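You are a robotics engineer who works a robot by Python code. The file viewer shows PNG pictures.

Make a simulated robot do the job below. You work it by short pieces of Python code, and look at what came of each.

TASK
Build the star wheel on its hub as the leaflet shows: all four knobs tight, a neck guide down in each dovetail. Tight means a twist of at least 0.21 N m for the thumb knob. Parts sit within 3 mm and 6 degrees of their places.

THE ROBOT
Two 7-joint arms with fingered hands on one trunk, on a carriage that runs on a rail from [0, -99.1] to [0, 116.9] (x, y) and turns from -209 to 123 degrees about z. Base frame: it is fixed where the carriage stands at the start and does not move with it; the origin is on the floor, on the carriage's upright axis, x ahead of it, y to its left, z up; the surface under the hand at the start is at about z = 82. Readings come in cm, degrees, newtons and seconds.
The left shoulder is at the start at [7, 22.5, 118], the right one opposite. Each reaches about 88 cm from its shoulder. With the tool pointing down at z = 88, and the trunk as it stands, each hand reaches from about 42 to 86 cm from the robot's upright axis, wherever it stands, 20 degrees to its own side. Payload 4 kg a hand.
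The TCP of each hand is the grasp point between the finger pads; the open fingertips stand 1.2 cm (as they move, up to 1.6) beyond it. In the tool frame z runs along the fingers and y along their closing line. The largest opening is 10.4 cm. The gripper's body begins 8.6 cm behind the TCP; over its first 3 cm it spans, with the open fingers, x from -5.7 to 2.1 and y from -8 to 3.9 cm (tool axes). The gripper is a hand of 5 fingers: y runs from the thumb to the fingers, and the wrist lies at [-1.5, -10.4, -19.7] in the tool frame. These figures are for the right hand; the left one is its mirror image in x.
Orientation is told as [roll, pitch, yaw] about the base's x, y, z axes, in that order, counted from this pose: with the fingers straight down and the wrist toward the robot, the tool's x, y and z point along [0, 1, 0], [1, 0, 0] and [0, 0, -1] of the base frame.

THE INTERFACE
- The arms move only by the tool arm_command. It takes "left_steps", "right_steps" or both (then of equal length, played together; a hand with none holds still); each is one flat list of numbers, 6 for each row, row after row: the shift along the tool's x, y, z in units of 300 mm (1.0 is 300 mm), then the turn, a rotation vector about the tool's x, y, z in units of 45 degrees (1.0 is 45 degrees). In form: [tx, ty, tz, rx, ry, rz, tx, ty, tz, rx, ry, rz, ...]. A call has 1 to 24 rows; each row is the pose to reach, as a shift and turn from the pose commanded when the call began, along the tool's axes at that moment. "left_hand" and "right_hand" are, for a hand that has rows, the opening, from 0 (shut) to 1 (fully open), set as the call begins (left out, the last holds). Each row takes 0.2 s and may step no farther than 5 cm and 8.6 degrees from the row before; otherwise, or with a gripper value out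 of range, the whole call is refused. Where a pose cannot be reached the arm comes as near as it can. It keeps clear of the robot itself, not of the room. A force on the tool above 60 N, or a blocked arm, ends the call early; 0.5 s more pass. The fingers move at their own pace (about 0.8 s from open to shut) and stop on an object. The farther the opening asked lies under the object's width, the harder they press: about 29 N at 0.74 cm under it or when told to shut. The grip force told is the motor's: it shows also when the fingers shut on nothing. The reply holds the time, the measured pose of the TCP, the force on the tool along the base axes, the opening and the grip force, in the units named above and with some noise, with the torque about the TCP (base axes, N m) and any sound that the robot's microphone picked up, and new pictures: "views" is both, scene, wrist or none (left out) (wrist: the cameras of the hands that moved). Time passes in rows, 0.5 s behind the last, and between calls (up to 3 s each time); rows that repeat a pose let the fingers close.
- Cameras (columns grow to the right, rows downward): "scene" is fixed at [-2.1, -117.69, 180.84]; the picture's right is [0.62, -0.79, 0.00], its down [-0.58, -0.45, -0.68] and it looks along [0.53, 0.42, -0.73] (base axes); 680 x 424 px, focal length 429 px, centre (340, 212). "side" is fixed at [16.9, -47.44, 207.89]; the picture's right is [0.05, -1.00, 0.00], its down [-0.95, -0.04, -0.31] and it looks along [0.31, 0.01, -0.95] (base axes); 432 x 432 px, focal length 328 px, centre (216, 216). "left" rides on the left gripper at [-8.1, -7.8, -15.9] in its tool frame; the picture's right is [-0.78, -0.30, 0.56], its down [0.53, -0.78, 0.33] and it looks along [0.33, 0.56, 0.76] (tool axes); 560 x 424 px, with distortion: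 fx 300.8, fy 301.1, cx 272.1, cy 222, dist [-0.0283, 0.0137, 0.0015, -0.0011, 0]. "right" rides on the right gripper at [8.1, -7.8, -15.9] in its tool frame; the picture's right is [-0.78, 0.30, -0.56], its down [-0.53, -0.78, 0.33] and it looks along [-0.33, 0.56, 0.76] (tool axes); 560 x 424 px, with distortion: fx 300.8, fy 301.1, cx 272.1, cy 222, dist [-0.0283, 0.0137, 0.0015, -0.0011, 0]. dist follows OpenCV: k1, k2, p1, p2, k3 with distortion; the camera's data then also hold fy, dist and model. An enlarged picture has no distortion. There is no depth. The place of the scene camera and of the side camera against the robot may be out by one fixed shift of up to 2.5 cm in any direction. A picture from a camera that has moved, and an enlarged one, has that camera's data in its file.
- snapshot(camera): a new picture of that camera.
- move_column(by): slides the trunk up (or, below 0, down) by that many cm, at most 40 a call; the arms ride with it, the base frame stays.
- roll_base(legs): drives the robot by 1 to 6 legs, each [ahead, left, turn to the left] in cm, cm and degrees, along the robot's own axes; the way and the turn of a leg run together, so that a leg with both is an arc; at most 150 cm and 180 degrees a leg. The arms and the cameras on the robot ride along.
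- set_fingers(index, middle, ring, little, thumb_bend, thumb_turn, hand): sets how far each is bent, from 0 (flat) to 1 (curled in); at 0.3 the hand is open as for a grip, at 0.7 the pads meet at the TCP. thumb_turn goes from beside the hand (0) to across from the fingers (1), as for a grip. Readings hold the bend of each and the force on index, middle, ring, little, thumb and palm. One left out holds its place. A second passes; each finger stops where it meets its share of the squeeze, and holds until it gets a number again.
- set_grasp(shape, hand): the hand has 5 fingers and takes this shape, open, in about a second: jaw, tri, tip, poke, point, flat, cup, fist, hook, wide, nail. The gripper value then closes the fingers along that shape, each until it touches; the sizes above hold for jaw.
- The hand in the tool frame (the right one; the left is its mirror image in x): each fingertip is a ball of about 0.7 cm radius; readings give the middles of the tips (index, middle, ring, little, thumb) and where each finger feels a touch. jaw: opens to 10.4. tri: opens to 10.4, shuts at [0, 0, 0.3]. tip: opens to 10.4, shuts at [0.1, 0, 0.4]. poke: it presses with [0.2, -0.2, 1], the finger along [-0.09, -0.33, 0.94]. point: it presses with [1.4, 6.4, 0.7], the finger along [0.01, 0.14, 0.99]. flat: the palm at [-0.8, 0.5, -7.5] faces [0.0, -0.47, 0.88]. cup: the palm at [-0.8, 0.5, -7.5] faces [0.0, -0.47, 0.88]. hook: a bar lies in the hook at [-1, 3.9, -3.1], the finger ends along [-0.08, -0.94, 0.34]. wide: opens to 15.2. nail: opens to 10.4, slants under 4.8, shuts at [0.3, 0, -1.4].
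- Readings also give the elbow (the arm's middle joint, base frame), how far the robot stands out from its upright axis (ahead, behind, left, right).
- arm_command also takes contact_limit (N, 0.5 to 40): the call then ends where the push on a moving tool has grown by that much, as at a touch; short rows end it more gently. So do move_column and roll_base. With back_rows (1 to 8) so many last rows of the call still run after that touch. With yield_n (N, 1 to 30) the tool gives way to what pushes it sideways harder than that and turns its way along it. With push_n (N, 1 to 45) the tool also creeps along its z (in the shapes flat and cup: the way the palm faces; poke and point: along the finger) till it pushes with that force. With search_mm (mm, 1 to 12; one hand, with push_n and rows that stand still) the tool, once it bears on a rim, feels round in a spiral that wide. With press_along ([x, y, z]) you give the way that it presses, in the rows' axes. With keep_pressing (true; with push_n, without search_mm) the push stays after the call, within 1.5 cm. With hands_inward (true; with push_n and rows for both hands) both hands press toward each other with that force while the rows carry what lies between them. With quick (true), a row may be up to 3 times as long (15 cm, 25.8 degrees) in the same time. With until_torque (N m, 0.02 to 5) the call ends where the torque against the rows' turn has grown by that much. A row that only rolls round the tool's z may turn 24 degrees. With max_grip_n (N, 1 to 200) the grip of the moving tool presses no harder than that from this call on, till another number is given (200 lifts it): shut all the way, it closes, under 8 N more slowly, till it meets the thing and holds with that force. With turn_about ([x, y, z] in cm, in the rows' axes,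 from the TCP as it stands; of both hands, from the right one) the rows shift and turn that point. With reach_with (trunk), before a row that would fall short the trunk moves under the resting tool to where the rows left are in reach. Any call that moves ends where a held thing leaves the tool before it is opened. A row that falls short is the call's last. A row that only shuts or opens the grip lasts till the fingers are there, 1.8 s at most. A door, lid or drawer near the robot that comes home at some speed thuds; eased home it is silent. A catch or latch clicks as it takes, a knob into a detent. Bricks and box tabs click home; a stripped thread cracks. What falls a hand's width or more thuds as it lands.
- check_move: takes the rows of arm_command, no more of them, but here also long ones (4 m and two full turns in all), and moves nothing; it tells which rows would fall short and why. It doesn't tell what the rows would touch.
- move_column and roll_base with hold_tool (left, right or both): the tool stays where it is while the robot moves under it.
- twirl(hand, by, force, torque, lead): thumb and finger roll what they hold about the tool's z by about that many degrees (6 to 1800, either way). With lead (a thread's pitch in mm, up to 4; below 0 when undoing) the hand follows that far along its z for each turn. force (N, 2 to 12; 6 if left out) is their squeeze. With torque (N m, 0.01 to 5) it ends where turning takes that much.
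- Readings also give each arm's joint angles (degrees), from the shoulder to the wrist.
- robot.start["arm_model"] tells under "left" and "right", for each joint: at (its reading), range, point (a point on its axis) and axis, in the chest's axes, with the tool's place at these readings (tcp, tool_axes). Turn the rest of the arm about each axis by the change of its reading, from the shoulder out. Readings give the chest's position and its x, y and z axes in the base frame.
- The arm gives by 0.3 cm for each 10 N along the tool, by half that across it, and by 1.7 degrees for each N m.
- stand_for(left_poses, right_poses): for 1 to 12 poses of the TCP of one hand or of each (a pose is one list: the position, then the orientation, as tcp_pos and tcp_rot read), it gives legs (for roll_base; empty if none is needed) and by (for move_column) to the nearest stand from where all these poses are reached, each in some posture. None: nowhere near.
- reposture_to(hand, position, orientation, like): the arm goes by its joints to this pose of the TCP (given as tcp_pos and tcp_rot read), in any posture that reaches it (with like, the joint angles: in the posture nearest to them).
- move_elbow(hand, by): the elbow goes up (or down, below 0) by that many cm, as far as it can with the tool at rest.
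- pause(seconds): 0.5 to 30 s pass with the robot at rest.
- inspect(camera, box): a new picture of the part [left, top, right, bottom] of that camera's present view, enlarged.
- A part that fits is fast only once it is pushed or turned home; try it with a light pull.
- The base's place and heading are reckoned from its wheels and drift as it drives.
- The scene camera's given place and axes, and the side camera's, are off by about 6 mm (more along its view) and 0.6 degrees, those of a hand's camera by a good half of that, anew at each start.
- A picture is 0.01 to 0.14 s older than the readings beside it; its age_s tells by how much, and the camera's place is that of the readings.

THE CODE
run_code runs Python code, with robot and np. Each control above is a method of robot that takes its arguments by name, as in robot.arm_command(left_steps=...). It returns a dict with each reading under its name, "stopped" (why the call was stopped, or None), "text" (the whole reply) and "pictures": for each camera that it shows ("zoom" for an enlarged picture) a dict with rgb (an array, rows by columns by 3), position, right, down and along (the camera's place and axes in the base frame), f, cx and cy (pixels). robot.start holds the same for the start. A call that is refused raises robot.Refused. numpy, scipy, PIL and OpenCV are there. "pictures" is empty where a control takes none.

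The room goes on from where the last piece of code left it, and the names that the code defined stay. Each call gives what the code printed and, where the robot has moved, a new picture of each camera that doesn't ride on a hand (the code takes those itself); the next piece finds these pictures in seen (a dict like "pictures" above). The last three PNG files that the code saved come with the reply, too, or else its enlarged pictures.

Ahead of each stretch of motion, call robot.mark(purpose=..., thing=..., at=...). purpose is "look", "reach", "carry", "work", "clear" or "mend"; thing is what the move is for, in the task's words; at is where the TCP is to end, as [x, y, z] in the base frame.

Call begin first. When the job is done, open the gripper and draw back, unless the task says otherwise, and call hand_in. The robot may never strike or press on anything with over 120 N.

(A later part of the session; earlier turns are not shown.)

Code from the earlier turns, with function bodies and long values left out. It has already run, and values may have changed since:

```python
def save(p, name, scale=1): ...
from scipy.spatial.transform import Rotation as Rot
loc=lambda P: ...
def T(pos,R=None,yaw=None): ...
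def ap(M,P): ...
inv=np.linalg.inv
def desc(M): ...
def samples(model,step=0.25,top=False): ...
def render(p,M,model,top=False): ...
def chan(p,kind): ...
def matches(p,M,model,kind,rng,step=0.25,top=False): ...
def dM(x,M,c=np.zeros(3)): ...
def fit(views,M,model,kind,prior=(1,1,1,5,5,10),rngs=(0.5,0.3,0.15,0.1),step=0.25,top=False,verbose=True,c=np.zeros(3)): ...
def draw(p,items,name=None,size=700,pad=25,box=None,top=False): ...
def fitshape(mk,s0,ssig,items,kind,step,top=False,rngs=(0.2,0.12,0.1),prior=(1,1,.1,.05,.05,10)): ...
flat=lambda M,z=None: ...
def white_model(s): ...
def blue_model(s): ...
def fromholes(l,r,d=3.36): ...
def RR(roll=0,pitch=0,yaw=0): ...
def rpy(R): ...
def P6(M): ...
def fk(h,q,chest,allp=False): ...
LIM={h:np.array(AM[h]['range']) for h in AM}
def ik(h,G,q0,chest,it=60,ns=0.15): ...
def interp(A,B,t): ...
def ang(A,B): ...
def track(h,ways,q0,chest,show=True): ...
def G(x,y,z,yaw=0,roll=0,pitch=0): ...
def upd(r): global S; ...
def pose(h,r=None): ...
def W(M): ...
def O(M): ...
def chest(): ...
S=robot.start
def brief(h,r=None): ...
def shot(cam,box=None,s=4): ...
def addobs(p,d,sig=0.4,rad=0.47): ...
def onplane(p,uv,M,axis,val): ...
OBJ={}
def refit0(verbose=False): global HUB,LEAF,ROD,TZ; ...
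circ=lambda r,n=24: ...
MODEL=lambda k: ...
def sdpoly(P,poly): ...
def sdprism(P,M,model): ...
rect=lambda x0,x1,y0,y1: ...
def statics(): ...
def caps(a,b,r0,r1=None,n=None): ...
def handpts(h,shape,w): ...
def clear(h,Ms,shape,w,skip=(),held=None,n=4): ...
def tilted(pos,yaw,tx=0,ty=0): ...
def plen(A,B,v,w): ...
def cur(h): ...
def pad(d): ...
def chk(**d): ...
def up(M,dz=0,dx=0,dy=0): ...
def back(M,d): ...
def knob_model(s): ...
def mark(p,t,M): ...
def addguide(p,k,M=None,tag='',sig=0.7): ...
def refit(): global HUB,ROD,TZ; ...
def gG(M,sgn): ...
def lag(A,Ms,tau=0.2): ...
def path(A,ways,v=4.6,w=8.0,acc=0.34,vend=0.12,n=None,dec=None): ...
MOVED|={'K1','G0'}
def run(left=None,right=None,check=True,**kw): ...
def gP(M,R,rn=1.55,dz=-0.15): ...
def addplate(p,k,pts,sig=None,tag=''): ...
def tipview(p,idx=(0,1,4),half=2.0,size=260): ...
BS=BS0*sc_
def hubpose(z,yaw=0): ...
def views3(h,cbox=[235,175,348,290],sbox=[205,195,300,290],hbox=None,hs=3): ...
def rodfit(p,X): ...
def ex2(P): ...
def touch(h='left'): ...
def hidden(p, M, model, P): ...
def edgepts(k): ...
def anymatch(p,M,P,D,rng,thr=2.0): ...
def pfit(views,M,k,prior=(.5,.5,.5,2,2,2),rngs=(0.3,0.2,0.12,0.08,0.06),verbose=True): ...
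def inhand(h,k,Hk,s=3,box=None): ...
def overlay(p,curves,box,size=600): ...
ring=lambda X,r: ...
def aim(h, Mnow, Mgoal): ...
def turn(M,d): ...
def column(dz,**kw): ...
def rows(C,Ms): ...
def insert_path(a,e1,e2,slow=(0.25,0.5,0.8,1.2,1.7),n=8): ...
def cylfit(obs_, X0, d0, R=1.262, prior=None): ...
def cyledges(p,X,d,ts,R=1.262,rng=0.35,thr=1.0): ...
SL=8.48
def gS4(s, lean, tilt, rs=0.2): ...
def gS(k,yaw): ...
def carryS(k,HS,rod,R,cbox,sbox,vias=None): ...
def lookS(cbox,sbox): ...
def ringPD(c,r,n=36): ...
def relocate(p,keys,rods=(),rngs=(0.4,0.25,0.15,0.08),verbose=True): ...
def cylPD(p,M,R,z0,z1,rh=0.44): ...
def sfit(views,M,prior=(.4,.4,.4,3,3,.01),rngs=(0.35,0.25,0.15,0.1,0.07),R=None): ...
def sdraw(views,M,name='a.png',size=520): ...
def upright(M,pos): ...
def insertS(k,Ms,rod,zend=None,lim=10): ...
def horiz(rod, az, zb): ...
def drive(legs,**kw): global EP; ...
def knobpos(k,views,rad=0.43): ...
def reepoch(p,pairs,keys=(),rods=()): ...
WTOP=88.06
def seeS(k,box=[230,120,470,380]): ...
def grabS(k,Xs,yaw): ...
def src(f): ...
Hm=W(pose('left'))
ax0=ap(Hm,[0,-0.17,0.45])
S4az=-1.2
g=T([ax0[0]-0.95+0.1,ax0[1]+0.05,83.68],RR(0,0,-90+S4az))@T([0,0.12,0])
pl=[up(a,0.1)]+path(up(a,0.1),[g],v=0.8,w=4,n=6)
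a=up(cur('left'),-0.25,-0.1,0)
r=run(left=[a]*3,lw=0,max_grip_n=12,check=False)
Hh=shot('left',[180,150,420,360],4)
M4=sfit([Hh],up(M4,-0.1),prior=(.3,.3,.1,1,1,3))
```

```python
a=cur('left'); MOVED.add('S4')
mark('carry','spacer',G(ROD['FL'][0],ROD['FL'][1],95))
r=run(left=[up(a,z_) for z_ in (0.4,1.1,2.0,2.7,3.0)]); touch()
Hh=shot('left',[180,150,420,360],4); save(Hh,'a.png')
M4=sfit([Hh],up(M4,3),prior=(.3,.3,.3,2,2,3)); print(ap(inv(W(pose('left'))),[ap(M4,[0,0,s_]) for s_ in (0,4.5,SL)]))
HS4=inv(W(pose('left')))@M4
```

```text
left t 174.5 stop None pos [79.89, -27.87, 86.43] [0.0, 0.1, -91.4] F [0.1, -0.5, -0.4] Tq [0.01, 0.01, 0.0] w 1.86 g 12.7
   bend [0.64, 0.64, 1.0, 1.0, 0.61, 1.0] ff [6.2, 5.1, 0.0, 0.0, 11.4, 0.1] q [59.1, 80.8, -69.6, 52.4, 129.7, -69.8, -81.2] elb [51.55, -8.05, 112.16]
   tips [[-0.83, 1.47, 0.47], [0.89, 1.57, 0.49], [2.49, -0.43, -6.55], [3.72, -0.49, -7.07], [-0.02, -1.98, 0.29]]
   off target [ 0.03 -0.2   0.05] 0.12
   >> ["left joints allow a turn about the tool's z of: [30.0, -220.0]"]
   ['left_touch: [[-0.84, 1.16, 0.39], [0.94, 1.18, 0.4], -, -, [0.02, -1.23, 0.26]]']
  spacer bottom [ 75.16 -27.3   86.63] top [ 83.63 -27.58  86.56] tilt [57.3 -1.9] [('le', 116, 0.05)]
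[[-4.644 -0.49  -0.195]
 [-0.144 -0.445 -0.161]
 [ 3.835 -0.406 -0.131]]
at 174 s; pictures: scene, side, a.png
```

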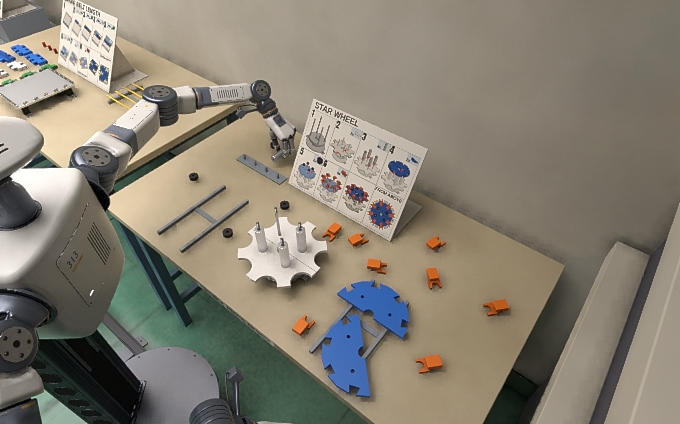

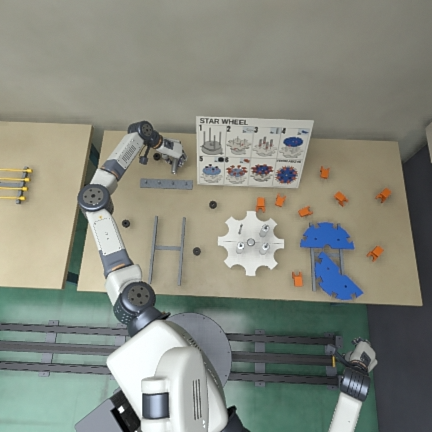

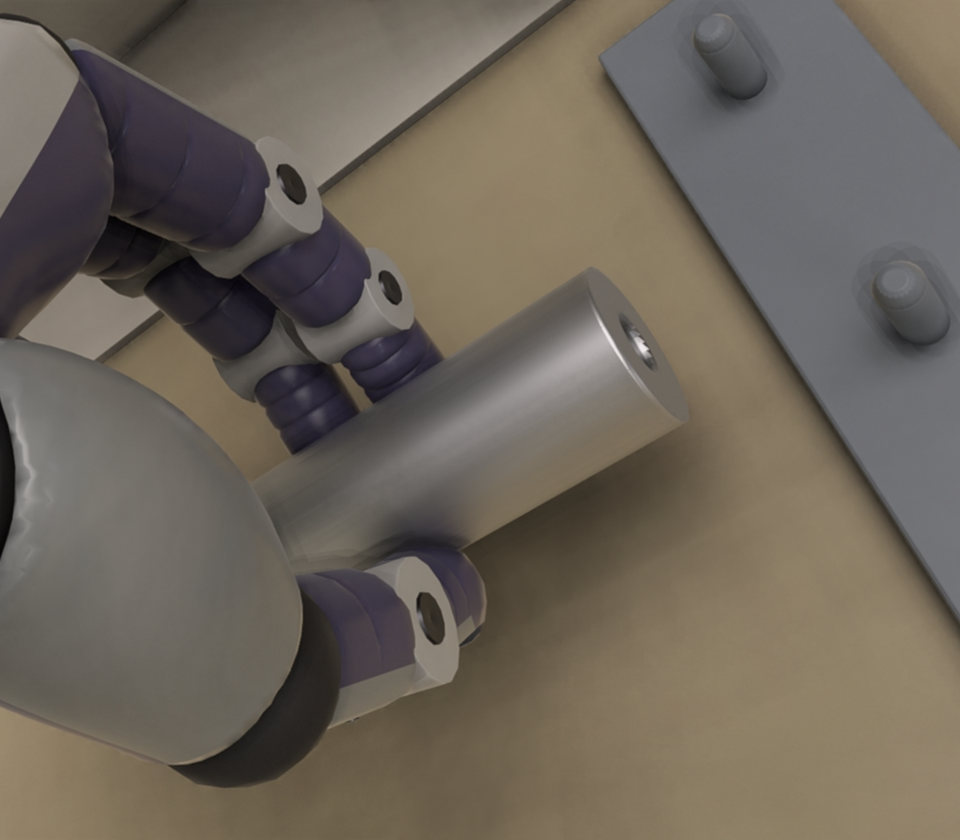

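```python
HS4=T([-4.55,-0.2,-0.05],HS4[:3,:3])
def horiz(rod,az,zb):
    z=np.array([np.cos(np.radians(az)),np.sin(np.radians(az)),0]); x=np.array([0,0,-1.]); R=np.c_[x,np.cross(z,x),z]
    d=R@HS4[:3,2]; v=np.cross(d,[0,0,-1]); R=Rot.from_rotvec(v).as_matrix()@R
    return T(np.r_[ROD[rod][:2],zb]-R@ap(HS4,[0,0,SL]),R)
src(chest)
ch=chest(); q0=S['left_joint angles']
for dzc in (12,16,20):
  for az in (-100,-115,-130):
    a=up(cur('left'),dzc); hv=horiz('FL',az,HUB[2]+1.3); lo=horiz('FL',az,90.3)
    print('dz',dzc,'az',az,clear('left',[lo],'tri',2.5,skip=('S4',),n=4))
    track('left',[O(hv),O(lo)],q0,T([0,0,dzc])@ch)
```

```text
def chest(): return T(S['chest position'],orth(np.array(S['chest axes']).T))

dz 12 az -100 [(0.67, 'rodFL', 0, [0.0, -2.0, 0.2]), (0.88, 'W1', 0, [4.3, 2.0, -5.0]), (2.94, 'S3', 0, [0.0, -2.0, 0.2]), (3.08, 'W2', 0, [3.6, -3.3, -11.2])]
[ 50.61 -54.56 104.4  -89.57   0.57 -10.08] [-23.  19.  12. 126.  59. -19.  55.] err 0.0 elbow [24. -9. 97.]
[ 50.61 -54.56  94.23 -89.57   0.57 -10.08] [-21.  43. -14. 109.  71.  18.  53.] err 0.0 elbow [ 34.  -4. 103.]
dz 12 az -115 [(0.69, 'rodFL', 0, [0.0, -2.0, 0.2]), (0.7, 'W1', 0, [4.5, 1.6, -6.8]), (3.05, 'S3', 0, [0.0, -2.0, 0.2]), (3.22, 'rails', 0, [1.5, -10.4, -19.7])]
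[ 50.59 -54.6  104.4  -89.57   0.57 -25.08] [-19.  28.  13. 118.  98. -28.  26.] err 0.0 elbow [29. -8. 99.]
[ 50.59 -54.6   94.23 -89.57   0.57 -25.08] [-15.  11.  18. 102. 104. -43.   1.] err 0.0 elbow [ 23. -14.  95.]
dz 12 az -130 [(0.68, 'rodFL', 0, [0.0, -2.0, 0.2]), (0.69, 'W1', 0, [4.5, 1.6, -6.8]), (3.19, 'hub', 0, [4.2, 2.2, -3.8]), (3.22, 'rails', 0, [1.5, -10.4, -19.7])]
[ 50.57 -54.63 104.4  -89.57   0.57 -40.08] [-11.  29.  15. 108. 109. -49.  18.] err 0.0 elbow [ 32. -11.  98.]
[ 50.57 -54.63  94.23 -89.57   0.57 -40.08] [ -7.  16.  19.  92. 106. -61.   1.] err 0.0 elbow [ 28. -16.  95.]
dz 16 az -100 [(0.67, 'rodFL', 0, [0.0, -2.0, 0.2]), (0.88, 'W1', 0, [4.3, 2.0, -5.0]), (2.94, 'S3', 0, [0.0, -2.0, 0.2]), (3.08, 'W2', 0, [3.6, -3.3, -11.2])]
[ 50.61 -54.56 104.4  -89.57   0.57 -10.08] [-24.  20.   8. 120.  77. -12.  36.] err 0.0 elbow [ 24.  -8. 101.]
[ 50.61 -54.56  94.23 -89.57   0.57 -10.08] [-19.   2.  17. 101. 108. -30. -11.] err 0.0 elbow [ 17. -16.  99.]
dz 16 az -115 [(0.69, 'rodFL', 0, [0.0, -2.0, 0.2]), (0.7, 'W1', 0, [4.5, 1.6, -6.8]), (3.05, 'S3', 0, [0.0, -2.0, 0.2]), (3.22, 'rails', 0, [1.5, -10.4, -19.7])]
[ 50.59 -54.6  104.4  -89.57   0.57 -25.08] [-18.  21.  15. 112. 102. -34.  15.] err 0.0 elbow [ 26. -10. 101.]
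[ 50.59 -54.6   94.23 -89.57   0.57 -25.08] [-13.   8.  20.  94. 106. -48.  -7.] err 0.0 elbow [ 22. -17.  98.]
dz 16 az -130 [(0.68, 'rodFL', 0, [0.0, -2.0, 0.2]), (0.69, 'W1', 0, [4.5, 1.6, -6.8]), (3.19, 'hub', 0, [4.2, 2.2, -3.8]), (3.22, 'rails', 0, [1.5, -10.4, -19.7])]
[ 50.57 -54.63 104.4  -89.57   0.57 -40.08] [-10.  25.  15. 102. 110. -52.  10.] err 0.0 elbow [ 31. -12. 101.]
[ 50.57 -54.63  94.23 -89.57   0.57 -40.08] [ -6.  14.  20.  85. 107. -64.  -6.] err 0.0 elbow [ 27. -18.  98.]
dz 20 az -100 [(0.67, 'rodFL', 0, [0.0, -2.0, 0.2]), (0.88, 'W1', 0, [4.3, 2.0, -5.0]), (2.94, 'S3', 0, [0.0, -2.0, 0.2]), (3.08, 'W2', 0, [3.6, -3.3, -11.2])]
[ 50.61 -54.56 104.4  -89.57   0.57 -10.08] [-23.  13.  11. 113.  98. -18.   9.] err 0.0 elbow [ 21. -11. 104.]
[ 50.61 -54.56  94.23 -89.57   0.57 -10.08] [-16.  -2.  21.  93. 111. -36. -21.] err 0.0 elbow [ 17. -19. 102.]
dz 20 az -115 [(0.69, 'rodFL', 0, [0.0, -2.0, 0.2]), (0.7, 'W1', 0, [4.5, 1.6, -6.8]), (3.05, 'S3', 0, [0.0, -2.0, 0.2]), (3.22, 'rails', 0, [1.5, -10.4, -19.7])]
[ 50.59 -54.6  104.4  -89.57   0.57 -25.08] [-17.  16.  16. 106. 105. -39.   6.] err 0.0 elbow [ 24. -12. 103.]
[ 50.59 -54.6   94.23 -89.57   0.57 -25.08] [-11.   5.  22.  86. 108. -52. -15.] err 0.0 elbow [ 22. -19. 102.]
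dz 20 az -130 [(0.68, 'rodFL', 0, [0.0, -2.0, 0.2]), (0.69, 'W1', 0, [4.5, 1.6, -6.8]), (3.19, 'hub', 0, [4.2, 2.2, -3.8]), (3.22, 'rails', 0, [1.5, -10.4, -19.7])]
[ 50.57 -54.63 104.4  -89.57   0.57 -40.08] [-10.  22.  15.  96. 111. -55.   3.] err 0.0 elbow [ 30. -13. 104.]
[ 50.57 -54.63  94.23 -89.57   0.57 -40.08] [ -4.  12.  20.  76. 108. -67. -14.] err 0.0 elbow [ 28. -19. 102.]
at 174 s; pictures: none, as the robot has not moved
```

```python
a=up(cur('left'),20); hv=horiz('FL',-112,HUB[2]+1.4)
pl=path(a,[hv],v=4.0,w=7,acc=0.25,dec=0.2)
print(len(pl),clear('left',[up(cur('left'),z_) for z_ in range(0,21,2)]+lag(a,pl),'tri',2.5,held=('S4',HS4),skip=('table',)))
track('left',[O(x) for x in pl[::2]],S['left_joint angles'],T([0,0,20])@chest())
mark('carry','spacer',horiz('FL',-112,90.3))
column(20); touch(); print(S['left_gripper_width'],S['left_finger forces'])
chk(left=path(cur('left'),[hv],v=4.0,w=7,acc=0.25,dec=0.2))
```

```text
19 [(1.38, 'rodFL', 47, [3.9, -0.9, 1.0]), (3.03, 'pegs', 0, [-4.6, -0.0, 1.2]), (4.87, 'leaf', 5, [2.6, 3.4, -3.1]), (5.38, 'rodNL', 52, [3.9, -1.3, 0.5])]
[ 79.41 -28.17 106.37  -1.24  -0.8  -90.49] [ 49.  80. -57.  53. 127. -71. -79.] err 0.0 elbow [ 51.  -8. 131.]
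[ 77.07 -30.32 106.21  -7.69  -4.7  -85.82] [ 36.  80. -44.  57. 130. -70. -71.] err 0.0 elbow [ 51.  -7. 130.]
[ 73.36 -33.72 105.97 -18.63  -9.7  -77.52] [  9.  76. -12.  64. 128. -69. -58.] err 0.0 elbow [ 49.  -6. 127.]
[ 69.58 -37.18 105.73 -30.54 -13.03 -68.13] [ -2.  63.  11.  72. 117. -71. -42.] err 0.0 elbow [ 46.  -6. 120.]
[ 65.81 -40.64 105.49 -42.96 -14.33 -58.15] [ -5.  50.  22.  80. 110. -71. -28.] err 0.0 elbow [ 42.  -7. 114.]
[ 62.04 -44.1  105.24 -55.44 -13.51 -48.1 ] [ -7.  39.  27.  88. 105. -68. -15.] err 0.0 elbow [ 38.  -9. 109.]
[ 58.27 -47.55 105.   -67.5  -10.63 -38.53] [ -9.  27.  29.  96. 100. -63.  -5.] err 0.0 elbow [ 32. -12. 105.]
[ 54.53 -50.99 104.76 -78.72  -5.96 -29.92] [-11.  16.  27. 102.  97. -56.   3.] err 0.0 elbow [ 27. -14. 103.]
[ 51.81 -53.48 104.58 -86.33  -1.59 -24.36] [-14.   9.  24. 106.  96. -48.   7.] err 0.0 elbow [ 23. -15. 102.]
[ 50.6  -54.59 104.5  -89.57   0.57 -22.08] [-16.   8.  21. 107.  96. -42.   8.] err 0.0 elbow [ 21. -15. 102.]
column None [0.02, -33.56, 135.05] [79.88, -27.81, 106.28] [10.58, -94.25, 105.08]
   ['left_touch: [[-0.91, 1.16, 0.42], [0.95, 1.05, 0.45], -, -, [-0.06, -1.33, 0.24]]']
1.86 [6.2, 5.1, 0.0, 0.0, 11.3, 0.0]
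every row is in reach
left fingertips at the last pose, as now bent (base frame): [[51.9, -55.5, 105.4], [52.0, -55.5, 103.6], [52.7, -48.3, 102.1], [52.8, -47.7, 100.9], [48.8, -54.1, 104.5]]
at 177 s; pictures: scene, side
```

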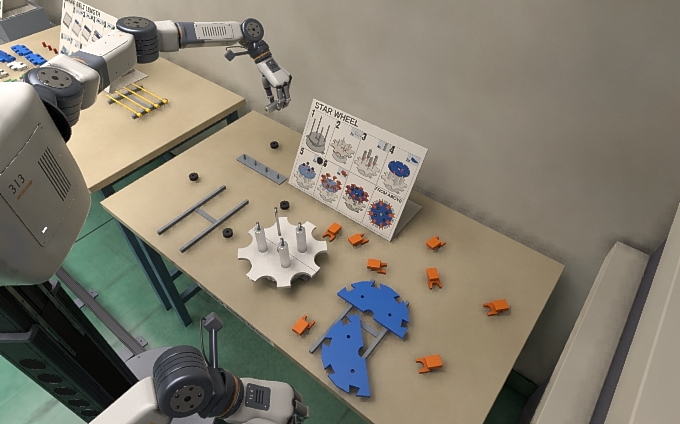

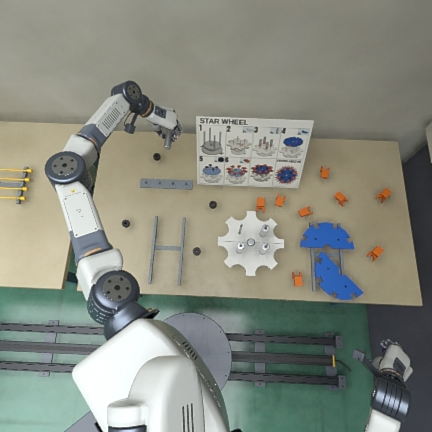

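```python
a=cur('left'); pl=path(a,[(up(interp(a,hv,0.9),1.6),0.5),hv],v=4.0,w=7,acc=0.25,dec=0.15)
r=run(left=pl); touch()
Cc=shot('scene',[245,170,325,250],6); Ss=shot('side',[215,195,275,255],6); Hh=shot('left',[150,120,450,400],3)
save(Hh,'a.png'); save(Cc,'b.png',1.8); save(Ss,'c.png',2.2)
```

```text
left t 182.6 stop None pos [50.62, -54.56, 104.6] [-89.7, 0.3, -22.1] F [-0.2, -0.4, -0.8] Tq [0.0, 0.01, 0.02] w 1.85 g 12.0
   bend [0.64, 0.64, 1.0, 1.0, 0.61, 1.0] ff [6.2, 5.2, 0.0, 0.0, 11.4, 0.0] q [-21.1, 34.1, 1.5, 107.6, 138.9, -17.3, -17.3] elb [30.93, -5.87, 108.08]
   tips [[-0.83, 1.47, 0.47], [0.89, 1.57, 0.49], [2.49, -0.43, -6.55], [3.72, -0.49, -7.07], [-0.02, -1.98, 0.29]]
   off target [0.02 0.03 0.1 ] 0.3
   >> ["left joints allow a turn about the tool's z of: [170.0, -50.0]"]
   ['left_touch: [[-0.87, 1.04, 0.33], [0.94, 1.08, 0.4], -, -, [-0.01, -1.36, 0.33]]']
at 183 s; pictures: scene, side, a.png, b.png, c.png
```

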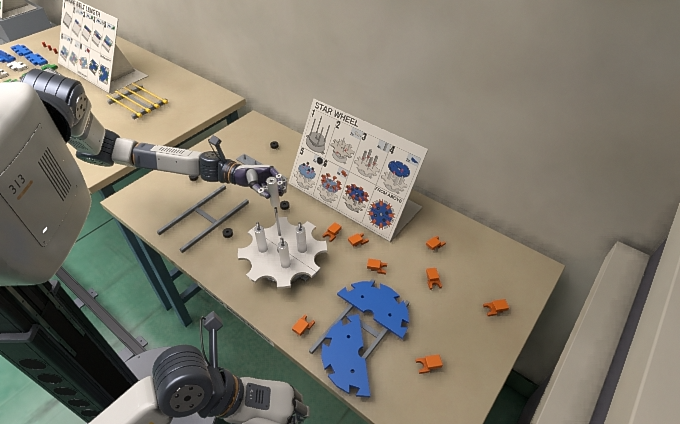

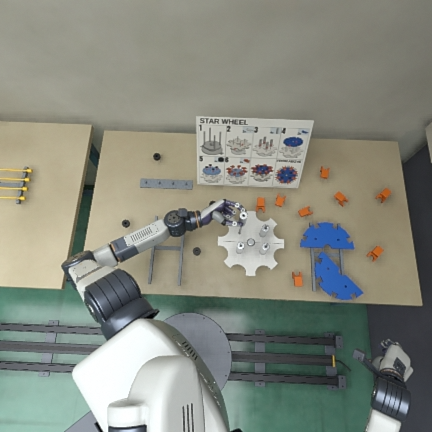

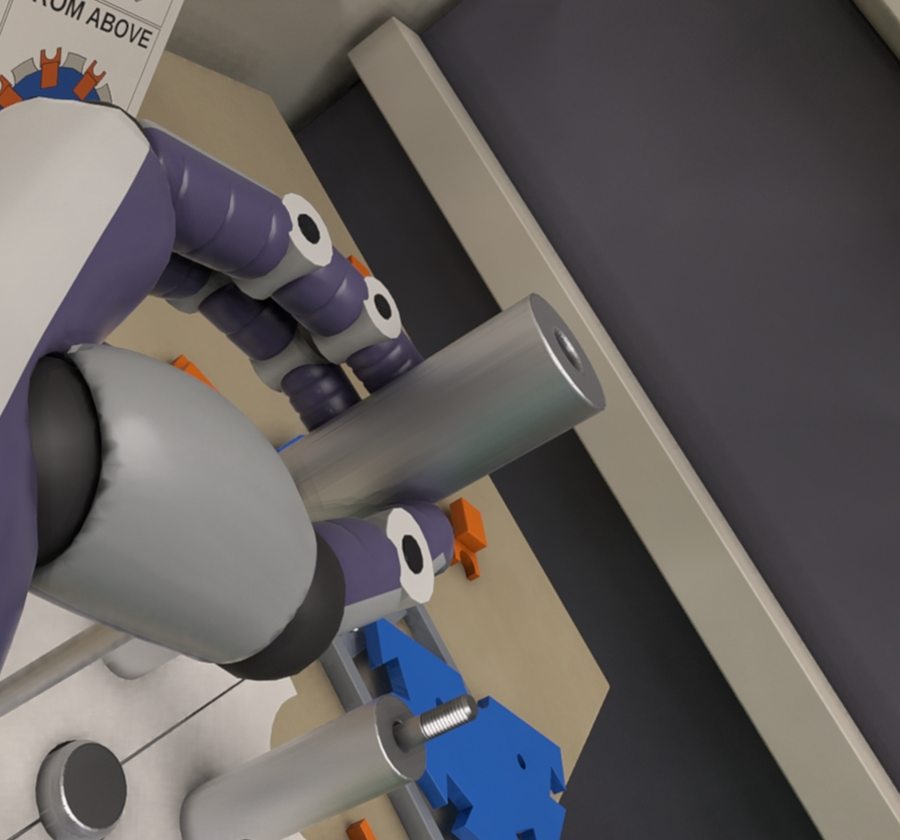

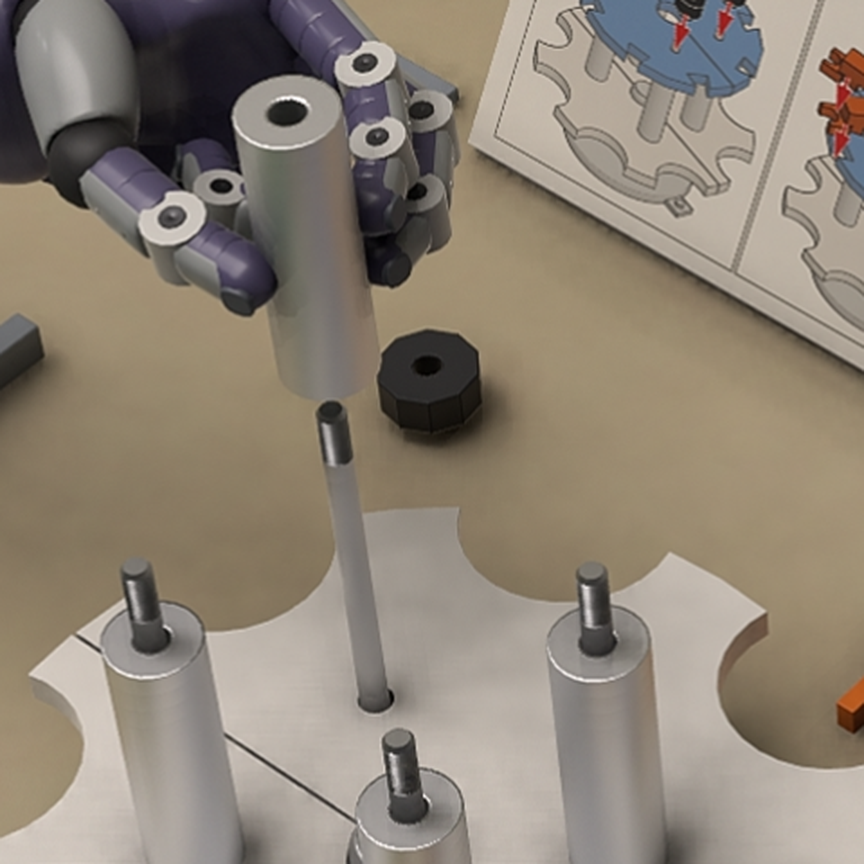

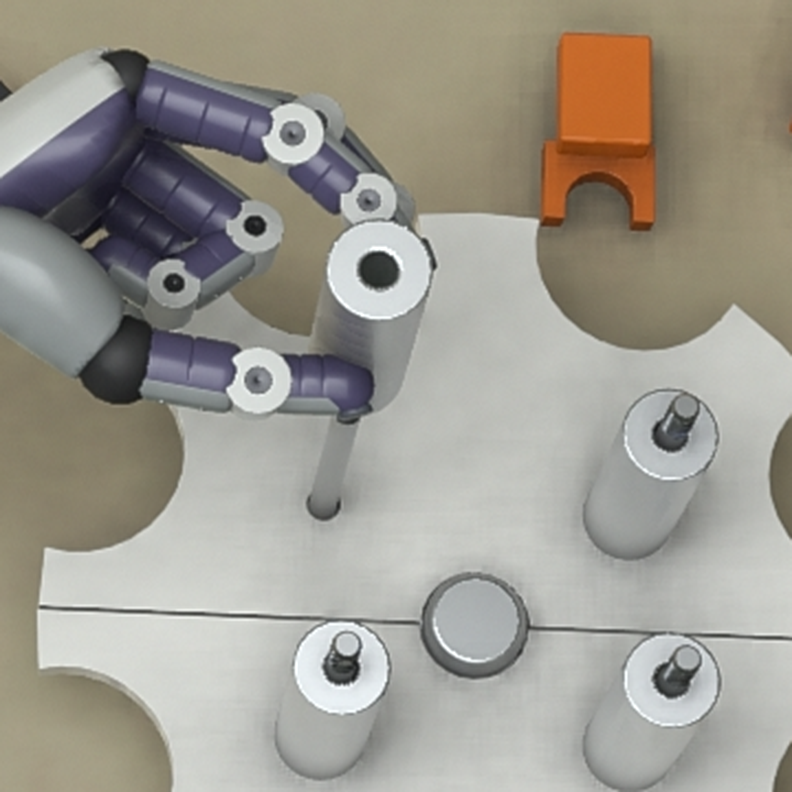

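```python
FLIP=T([0,0,SL],Rot.from_euler('x',180,degrees=True).as_matrix())
M0_=W(pose('left'))@HS4@FLIP
print(M0_[:3,3],ap(M0_,[0,0,SL]))
Ma_=sfit([Cc,Ss],M0_); 
relocate(Hh,['W1','W2'],['NR'])
Mb_=sfit([Cc,Ss,Hh],Ma_); Mc_=sfit([Hh],Mb_)
sdraw([Cc,Ss,Hh],Mb_)
print('rod',ROD['FL'])
# check the map against the rod tips and seated spacers
for k in ('S1','S2','S3'): sfit([Cc,Ss],OBJ[k])
print(ROD)
print(S['left_tcp_pos'],desc(cur('left')),desc(W(pose('left'))))
```

```text
[ 50.433 -54.572 100.671] [ 50.403 -54.539 109.151]
  spacer bottom [ 50.57 -54.58 100.71] top [ 50.44 -54.53 109.19] tilt [-0.9  0.3] [('sc', 152, 0.1), ('si', 153, 0.25)]
  reloc [-0.04  0.03 -0.01] [-0.06  0.08 -0.07] 204 0.07
  spacer bottom [ 50.58 -54.57 100.59] top [ 50.51 -54.47 109.07] tilt [-0.5  0.7] [('sc', 153, 0.19), ('si', 148, 0.33), ('le', 115, 0.14)]
  spacer bottom [ 50.56 -54.44 100.59] top [ 50.5  -54.42 109.07] tilt [-0.4  0.1] [('le', 115, 0.08)]
rod [ 50.398 -54.587  99.191]
  spacer bottom [ 50.38 -63.38  88.12] top [ 50.37 -63.41  96.6 ] tilt [-0.1 -0.2] [('sc', 128, 0.19), ('si', 154, 0.26)]
  spacer bottom [ 43.67 -63.37  88.09] top [ 43.64 -63.37  96.57] tilt [-0.2 -0. ] [('sc', 82, 0.24), ('si', 145, 0.42)]
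  spacer bottom [ 43.63 -54.67  88.05] top [ 43.6  -54.68  96.53] tilt [-0.2 -0.1] [('sc', 135, 0.18), ('si', 153, 0.39)]
{'FL': array([ 50.398, -54.587,  99.191]), 'NL': array([ 43.61 , -54.565,  99.17 ]), 'FR': array([ 50.386, -63.368,  99.157]), 'NR': array([ 43.612, -63.349,  99.22 ])}
[50.62, -54.56, 104.6] [  50.54  -54.65  104.54 -128.94   89.39  119.05] [  50.56  -54.63  104.6  -135.     89.58  112.99]
at 183 s; pictures: a.png
```

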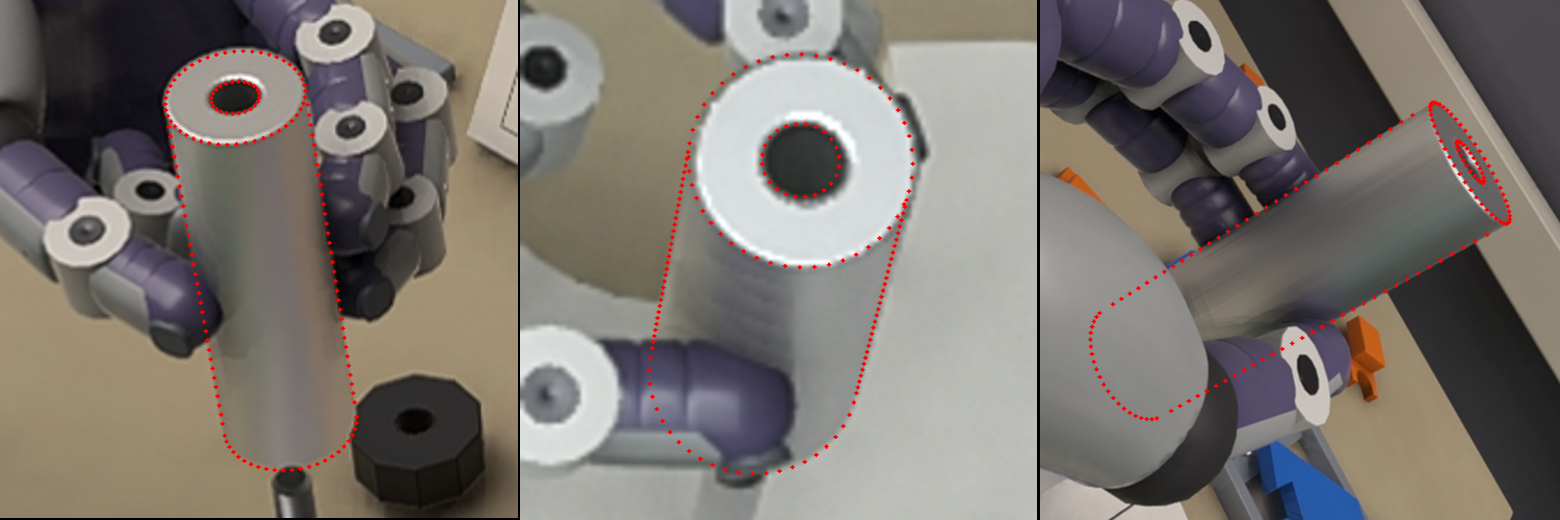

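```python
Ms=interp(Ma_,Mb_,0.4)
r,e2,Hk=insertS('S4',Ms,'FL',zend=90.4,lim=8)
Cc=shot('scene',[235,180,335,280],6); Ss=shot('side',[205,195,285,275],6)
save(Cc,'b.png',1.5); save(Ss,'c.png',1.8)
```

```text
left t 187.5 stop None pos [50.53, -54.54, 94.17] [-89.3, 1.4, -22.1] F [0.5, -2.5, -0.6] Tq [-0.03, 0.02, 0.01] w 1.83 g 12.3
   bend [0.63, 0.63, 1.0, 1.0, 0.62, 1.0] ff [6.7, 5.7, 0.1, 0.0, 10.9, 0.0] q [-16.6, 22.0, 2.9, 88.7, 138.6, -31.8, -29.7] elb [27.02, -10.86, 104.21]
   tips [[-0.83, 1.47, 0.47], [0.89, 1.57, 0.49], [2.49, -0.43, -6.55], [3.72, -0.49, -7.07], [0.09, -1.83, 0.33]]
   off target [ 0.04  0.06 -0.17] 0.36
   >> ["left joints allow a turn about the tool's z of: [100.0, -200.0]"]
   ['left_touch: [[-0.93, 1.08, 0.39], [0.93, 1.12, 0.41], -, -, [-0.05, -1.32, 0.28]]']
  bottom now [ 50.423 -54.502  90.233]
at 187 s; pictures: scene, side, b.png, c.png
```

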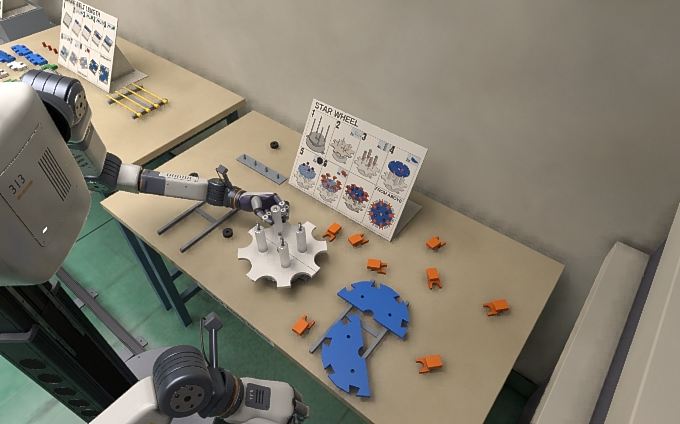

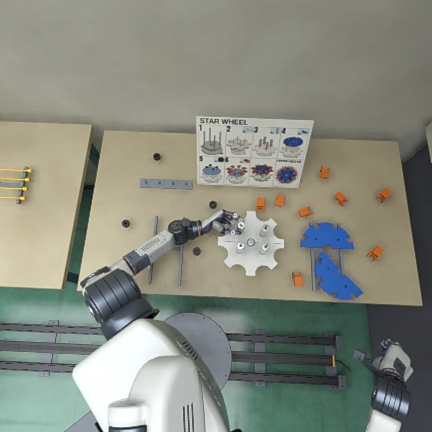

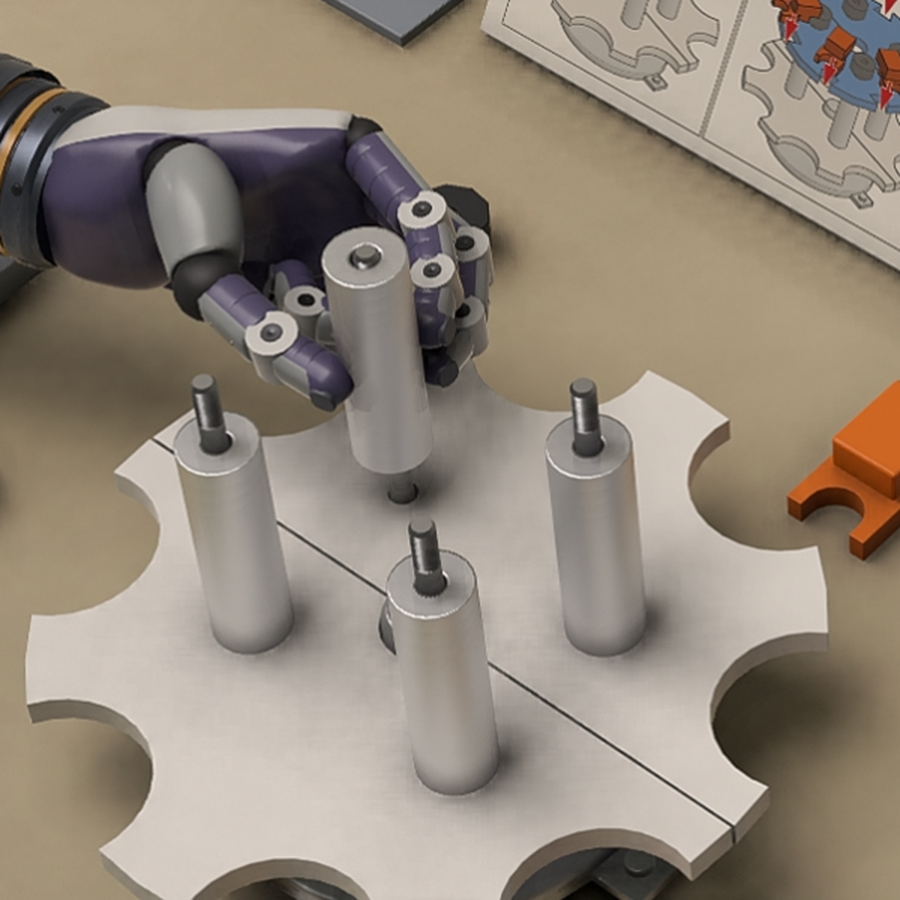

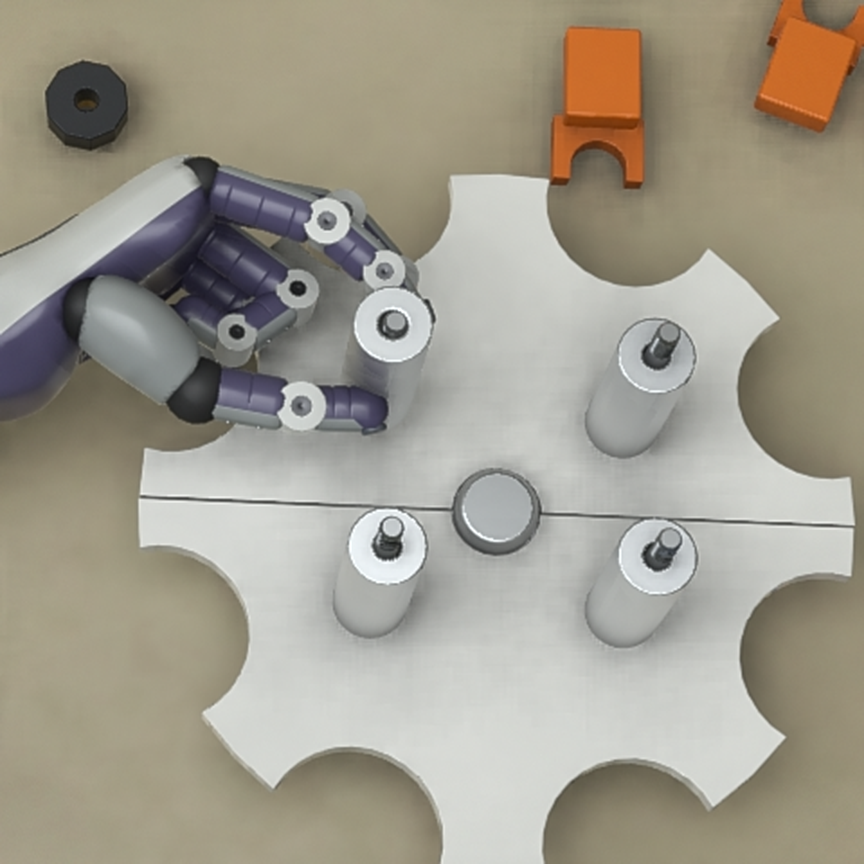

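```python
print(desc(OBJ['B1']),desc(OBJ['B2']),BS)
BTOP=97.5
def chestat(y,hd,z): return T([0,y,z],yaw=hd)
gB1=gP(OBJ['B1'],10.4,1.53,-0.7); gB2=gP(OBJ['B2'],10.4,1.53,-0.7)
pB1=gP(hubpose(BTOP),10.4,1.53,-0.7); pB2=gP(hubpose(BTOP,180),10.4,1.53,-0.7)
print(LIM['right'].T, LIM['left'].T)
for st in [(-50,-20,135),(-55,-15,135),(-60,-10,135),(-55,-10,130)]:
    print('stand',st)
    track('right',[up(gB1,6),gB1,up(gB1,18),up(pB1,4),pB1,up(pB1,6),turn(up(interp(pB1,gB2,0.5),12),0),up(gB2,6),gB2,up(gB2,18),up(pB2,4),pB2],S['right_joint angles'],chestat(*st))
```

```text
[ 47.01 -88.94  84.46   0.     0.     0.01] [ 38.1  -94.12  84.43   0.     0.   133.6 ] [10.402  8.593  1.277 10.35   0.833  1.528  0.069  0.989]
[[ -66.  -23. -147.    2. -164. -115. -172.]
 [ 170.  147.  147.  144.  164.  115.  172.]] [[ -66.  -23. -147.    2. -164. -115. -172.]
 [ 170.  147.  147.  144.  164.  115.  172.]]
stand (-50, -20, 135)
[ 53.   -88.94  89.76   0.     0.     0.01] [ 35.  30. -43.  79.  36. -54.  12.] err 0.0 elbow [ 11. -95. 111.]
[ 53.   -88.94  83.76   0.     0.     0.01] [ 33.  27. -46.  70.  36. -45.   9.] err 0.0 elbow [ 11. -93. 110.]
[ 53.   -88.94 101.76   0.     0.     0.01] [ 44.  36. -45.  92.  43. -67.  19.] err 0.0 elbow [ 12. -98. 116.]
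[ 53.   -58.97 100.8    0.     0.    -0.09] [ 51.   8. -70.  94.  22. -81.  54.] err 0.0 elbow [ 23. -85. 114.]
[ 53.   -58.97  96.8    0.     0.    -0.09] [ 50.   8. -75.  91.  20. -76.  56.] err 0.0 elbow [ 23. -85. 114.]
[ 53.   -58.97 102.8    0.     0.    -0.09] [ 59.   9. -76.  96.  28. -81.  60.] err 0.0 elbow [ 25. -87. 118.]
[ 43.48 -74.37 102.27   0.     0.    66.76] [ 60.  42. -73. 101.  89. -60. -37.] err 0.0 elbow [  14. -102.  122.]
[ 33.96 -89.78  89.73   0.     0.   133.6 ] [  57.   42.  -81.   74.  101.  -91. -126.] err 0.0 elbow [  13. -101.  121.]
[ 33.96 -89.78  83.73   0.     0.   133.6 ] [  52.   37.  -81.   63.   98.  -88. -132.] err 0.0 elbow [ 14. -99. 118.]
[ 33.96 -89.78 101.73   0.     0.   133.6 ] [  72.   49.  -87.   87.  112.  -96. -117.] err 0.0 elbow [  12. -104.  128.]
[ 41.01 -58.95 100.8    0.     0.   179.91] [  80.   -3. -103.   68.  115.  -98. -128.] err 0.0 elbow [ 32. -81. 129.]
[ 41.01 -58.95  96.8    0.     0.   179.91] [  75.   -4. -102.   64.  109.  -98. -130.] err 0.0 elbow [ 31. -80. 126.]
stand (-55, -15, 135)
[ 53.   -88.94  89.76   0.     0.     0.01] [ 29.  33. -42.  88.  30. -57.  22.] err 0.0 elbow [ 12. -99. 110.]
[ 53.   -88.94  83.76   0.     0.     0.01] [ 28.  30. -44.  79.  28. -48.  21.] err 0.0 elbow [ 12. -98. 109.]
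[ 53.   -88.94 101.76   0.     0.     0.01] [ 40.  39. -44. 100.  38. -70.  28.] err 0.0 elbow [  14. -103.  115.]
[ 53.   -58.97 100.8    0.     0.    -0.09] [ 51.   7. -71.  95.  19. -85.  60.] err 0.0 elbow [ 26. -87. 114.]
[ 53.   -58.97  96.8    0.     0.    -0.09] [ 50.   7. -76.  91.  18. -79.  62.] err 0.0 elbow [ 26. -88. 114.]
[ 53.   -58.97 102.8    0.     0.    -0.09] [ 60.   8. -78.  96.  27. -84.  66.] err 0.0 elbow [ 29. -89. 118.]
[ 43.48 -74.37 102.27   0.     0.    66.76] [ 61.  44. -76. 107.  84. -55. -26.] err 0.0 elbow [  17. -106.  123.]
[ 33.96 -89.78  89.73   0.     0.   133.6 ] [  53.   47.  -79.   84.  101.  -86. -117.] err 0.0 elbow [  14. -107.  121.]
[ 33.96 -89.78  83.73   0.     0.   133.6 ] [  48.   42.  -79.   75.   98.  -83. -123.] err 0.0 elbow [  15. -104.  118.]
[ 33.96 -89.78 101.73   0.     0.   133.6 ] [  66.   54.  -81.   96.  111.  -93. -108.] err 0.0 elbow [  13. -109.  127.]
[ 41.01 -58.95 100.8    0.     0.   179.91] [  78.   -3.  -99.   69.  113.  -98. -122.] err 0.0 elbow [ 34. -83. 127.]
[ 41.01 -58.95  96.8    0.     0.   179.91] [  72.   -4.  -98.   65.  107.  -98. -124.] err 0.0 elbow [ 33. -83. 124.]
stand (-60, -10, 135)
[ 53.   -88.94  89.76   0.     0.     0.01] [ 25.  34. -41.  95.  24. -60.  31.] err 0.0 elbow [  13. -103.  110.]
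[ 53.   -88.94  83.76   0.     0.     0.01] [ 23.  31. -44.  86.  21. -51.  31.] err 0.0 elbow [  13. -102.  108.]
[ 53.   -88.94 101.76   0.     0.     0.01] [ 37.  41. -44. 107.  34. -74.  36.] err 0.0 elbow [  16. -107.  115.]
[ 53.   -58.97 100.8    0.     0.    -0.09] [ 52.   5. -72.  94.  18. -88.  65.] err 0.0 elbow [ 29. -89. 114.]
[ 53.   -58.97  96.8    0.     0.    -0.09] [ 51.   6. -77.  91.  17. -83.  68.] err 0.0 elbow [ 29. -89. 114.]
[ 53.   -58.97 102.8    0.     0.    -0.09] [ 61.   7. -79.  95.  26. -87.  72.] err 0.0 elbow [ 32. -90. 119.]
[ 43.48 -74.37 102.27   0.     0.    66.76] [ 62.  46. -79. 113.  77. -52. -14.] err 0.0 elbow [  21. -110.  124.]
[ 33.96 -89.78  89.73   0.     0.   133.6 ] [  50.   51.  -78.   92.  100.  -81. -109.] err 0.0 elbow [  16. -111.  121.]
[ 33.96 -89.78  83.73   0.     0.   133.6 ] [  44.   46.  -77.   83.   97.  -79. -115.] err 0.0 elbow [  16. -109.  117.]
[ 33.96 -89.78 101.73   0.     0.   133.6 ] [  61.   57.  -77.  105.  109.  -89. -100.] err 0.0 elbow [  16. -114.  126.]
[ 41.01 -58.95 100.8    0.     0.   179.91] [  75.   -4.  -95.   68.  111.  -98. -117.] err 0.0 elbow [ 36. -85. 126.]
[ 41.01 -58.95  96.8    0.     0.   179.91] [  70.   -5.  -96.   64.  106.  -97. -119.] err 0.0 elbow [ 35. -84. 124.]
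stand (-55, -10, 130)
[ 53.   -88.94  89.76   0.     0.     0.01] [ 27.  41. -37.  98.  33. -63.  26.] err 0.0 elbow [  13. -102.  107.]
[ 53.   -88.94  83.76   0.     0.     0.01] [ 25.  39. -40.  91.  29. -54.  26.] err 0.0 elbow [  12. -101.  106.]
[ 53.   -88.94 101.76   0.     0.     0.01] [ 42.  48. -42. 108.  44. -74.  32.] err 0.0 elbow [  15. -105.  114.]
[ 53.   -58.97 100.8    0.     0.    -0.09] [ 62.  14. -75. 102.  29. -89.  68.] err 0.0 elbow [ 31. -90. 115.]
[ 53.   -58.97  96.8    0.     0.    -0.09] [ 61.  15. -81. 100.  28. -84.  72.] err 0.0 elbow [ 31. -90. 114.]
[ 53.   -58.97 102.8    0.     0.    -0.09] [ 72.  16. -84. 103.  38. -86.  76.] err 0.0 elbow [ 33. -91. 120.]
[ 43.48 -74.37 102.27   0.     0.    66.76] [ 68.  54. -78. 115.  89. -55. -21.] err 0.0 elbow [  19. -108.  122.]
[ 33.96 -89.78  89.73   0.     0.   133.6 ] [  55.   58.  -78.   94.  105.  -87. -113.] err 0.0 elbow [  14. -109.  119.]
[ 33.96 -89.78  83.73   0.     0.   133.6 ] [  49.   54.  -78.   87.  102.  -83. -118.] err 0.0 elbow [  15. -107.  116.]
[ 33.96 -89.78 101.73   0.     0.   133.6 ] [  69.   64.  -78.  104.  115.  -95. -104.] err 0.0 elbow [  14. -110.  124.]
[ 41.01 -58.95 100.8    0.     0.   179.91] [  83.    5.  -97.   79.  118.  -98. -116.] err 0.0 elbow [ 36. -85. 125.]
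[ 41.01 -58.95  96.8    0.     0.   179.91] [  78.    4.  -96.   76.  112.  -97. -117.] err 0.0 elbow [ 36. -85. 122.]
at 187 s; pictures: none, as the robot has not moved
```

```python
OBJ['S4']=T([*ROD['FL'][:2],WTOP+0.02])
a=cur('left'); park=G(46,-42.5,106,-45)
w1=up(back(a,4.5),3.0); 
pl=[a,a]+path(a,[(w1,2),(up(interp(w1,park,0.35),3),0.5),park],v=4,w=7.5,acc=0.25)
print(len(pl),clear('left',lag(a,pl),'tri',4.3,n=6))
track('left',[O(x) for x in pl[3::3]+[pl[-1]]],S['left_joint angles'],chest())
```

```text
19 [(0.77, 'S4', 5, [0.0, -2.8, 0.2]), (0.8, 'W1', 3, [4.5, 1.6, -6.8]), (1.67, 'rodFL', 5, [0.0, -2.8, 0.2]), (2.13, 'S3', 3, [0.0, -2.8, 0.2]), (3.01, 'rodNL', 3, [0.0, -2.8, 0.2]), (3.29, 'hub', 3, [4.0, -0.2, -3.9])]
[ 51.37 -52.43  95.92 -89.54   1.12 -22.1 ] [-16.  11.  18.  91. 115. -44. -14.] err 0.0 elbow [ 22. -14. 103.]
[ 51.11 -49.02 100.4  -73.95  -1.74 -25.54] [-23.  19.  22. 108.  96. -43.   4.] err 0.0 elbow [ 24.  -9. 105.]
[ 49.66 -47.12 103.18 -52.64  -3.93 -31.16] [-27.  27.  24. 124.  71. -49.  22.] err 0.0 elbow [ 26.  -5. 108.]
[ 48.21 -45.22 104.59 -31.2   -3.92 -37.2 ] [-26.  33.  24. 135.  52. -63.  31.] err 0.0 elbow [ 29.  -4. 109.]
[ 46.78 -43.35 105.54 -10.22  -1.76 -42.74] [-23.  46.  15. 144.  37. -77.  40.] err 0.1 elbow [ 36.  -3. 113.]
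[ 46.08 -42.42 106.     0.     0.   -45.09] [-18.  60.   4. 144.  33. -81.  50.] err 2.5 elbow [ 42.  -3. 118.]
[ 46.08 -42.42 106.     0.     0.   -45.09] [-19.  66.   3. 144.  34. -78.  55.] err 2.6 elbow [ 44.  -3. 121.]
at 187 s; pictures: none, as the robot has not moved
```

```python
park=G(58,-42,104,-45)
pl=[a,a]+path(a,[(w1,2),(up(interp(w1,park,0.35),3),0.5),park],v=4,w=7.5,acc=0.25)
cl=clear('left',lag(a,pl),'tri',4.3,n=6); print(len(pl),cl)
track('left',[O(x) for x in pl[3::3]+[pl[-1]]],S['left_joint angles'],chest())
mark('clear','spacer',park)
r=run(left=pl,lw=0.42); touch()
Cc=shot('scene',[230,190,340,300],6); Ss=shot('side',[205,195,295,285],6)
save(Cc,'b.png',1.5); save(Ss,'c.png',1.8)
for k in ('S1','S2','S3','S4'): sfit([Cc,Ss],OBJ[k])
```

```text
19 [(0.77, 'S4', 5, [0.0, -2.8, 0.2]), (0.8, 'W1', 3, [4.5, 1.6, -6.8]), (1.67, 'rodFL', 5, [0.0, -2.8, 0.2]), (2.13, 'S3', 3, [0.0, -2.8, 0.2]), (3.01, 'rodNL', 3, [0.0, -2.8, 0.2]), (3.29, 'hub', 3, [4.0, -0.2, -3.9])]
[ 51.38 -52.43  95.92 -89.54   1.12 -22.1 ] [-16.  11.  18.  91. 115. -44. -14.] err 0.0 elbow [ 22. -14. 103.]
[ 53.22 -48.94 100.04 -73.99  -1.73 -25.53] [-20.  20.  23. 104.  97. -45.   3.] err 0.0 elbow [ 25. -10. 105.]
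[ 54.62 -46.93 102.35 -52.67  -3.93 -31.15] [-22.  30.  25. 114.  76. -50.  18.] err 0.0 elbow [ 30.  -6. 108.]
[ 56.02 -44.91 103.29 -31.22  -3.92 -37.2 ] [-20.  40.  24. 121.  61. -59.  24.] err 0.0 elbow [ 34.  -5. 110.]
[ 57.4  -42.92 103.77 -10.23  -1.76 -42.74] [-18.  51.  18. 125.  48. -67.  29.] err 0.0 elbow [ 39.  -4. 115.]
[ 58.08 -41.94 104.     0.     0.   -45.09] [-17.  59.  12. 127.  43. -70.  32.] err 0.0 elbow [ 42.  -3. 118.]
[ 58.08 -41.94 104.     0.     0.   -45.09] [-18.  62.  12. 127.  43. -68.  34.] err 0.0 elbow [ 43.  -3. 119.]
left t 193.3 stop None pos [58.02, -41.86, 103.98] [0.2, 0.4, -45.0] F [0.3, -0.7, 0.1] Tq [-0.02, 0.0, 0.01] w 4.41 g 0.0
   bend [0.53, 0.53, 0.95, 0.96, 0.52, 1.0] ff [0.0, 0.0, 0.1, 0.1, 0.0, 0.0] q [-19.0, 66.8, 9.6, 126.3, 43.8, -64.7, 38.9] elb [43.86, -2.53, 122.25]
   tips [[-0.9, 2.87, 0.43], [0.81, 2.93, 0.43], [2.42, -0.66, -5.45], [3.57, -0.73, -6.12], [0.02, -2.98, 0.24]]
   off target [-0.06  0.08 -0.02] 0.46
   >> ["left joints allow a turn about the tool's z of: [210.0, -60.0]"]
   []
  spacer bottom [ 50.39 -63.39  88.07] top [ 50.4  -63.37  96.55] tilt [0.1 0.1] [('sc', 155, 0.19), ('si', 157, 0.24)]
  spacer bottom [ 43.65 -63.39  88.06] top [ 43.66 -63.35  96.54] tilt [0.1 0.3] [('sc', 157, 0.23), ('si', 156, 0.27)]
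  spacer bottom [ 43.62 -54.68  88.07] top [ 43.59 -54.68  96.55] tilt [-0.1 -0. ] [('sc', 156, 0.14), ('si', 156, 0.36)]
  spacer bottom [ 50.31 -54.58  88.06] top [ 50.28 -54.64  96.54] tilt [-0.2 -0.4] [('sc', 156, 0.18), ('si', 155, 0.26)]
at 193 s; pictures: scene, side, b.png, c.png
```

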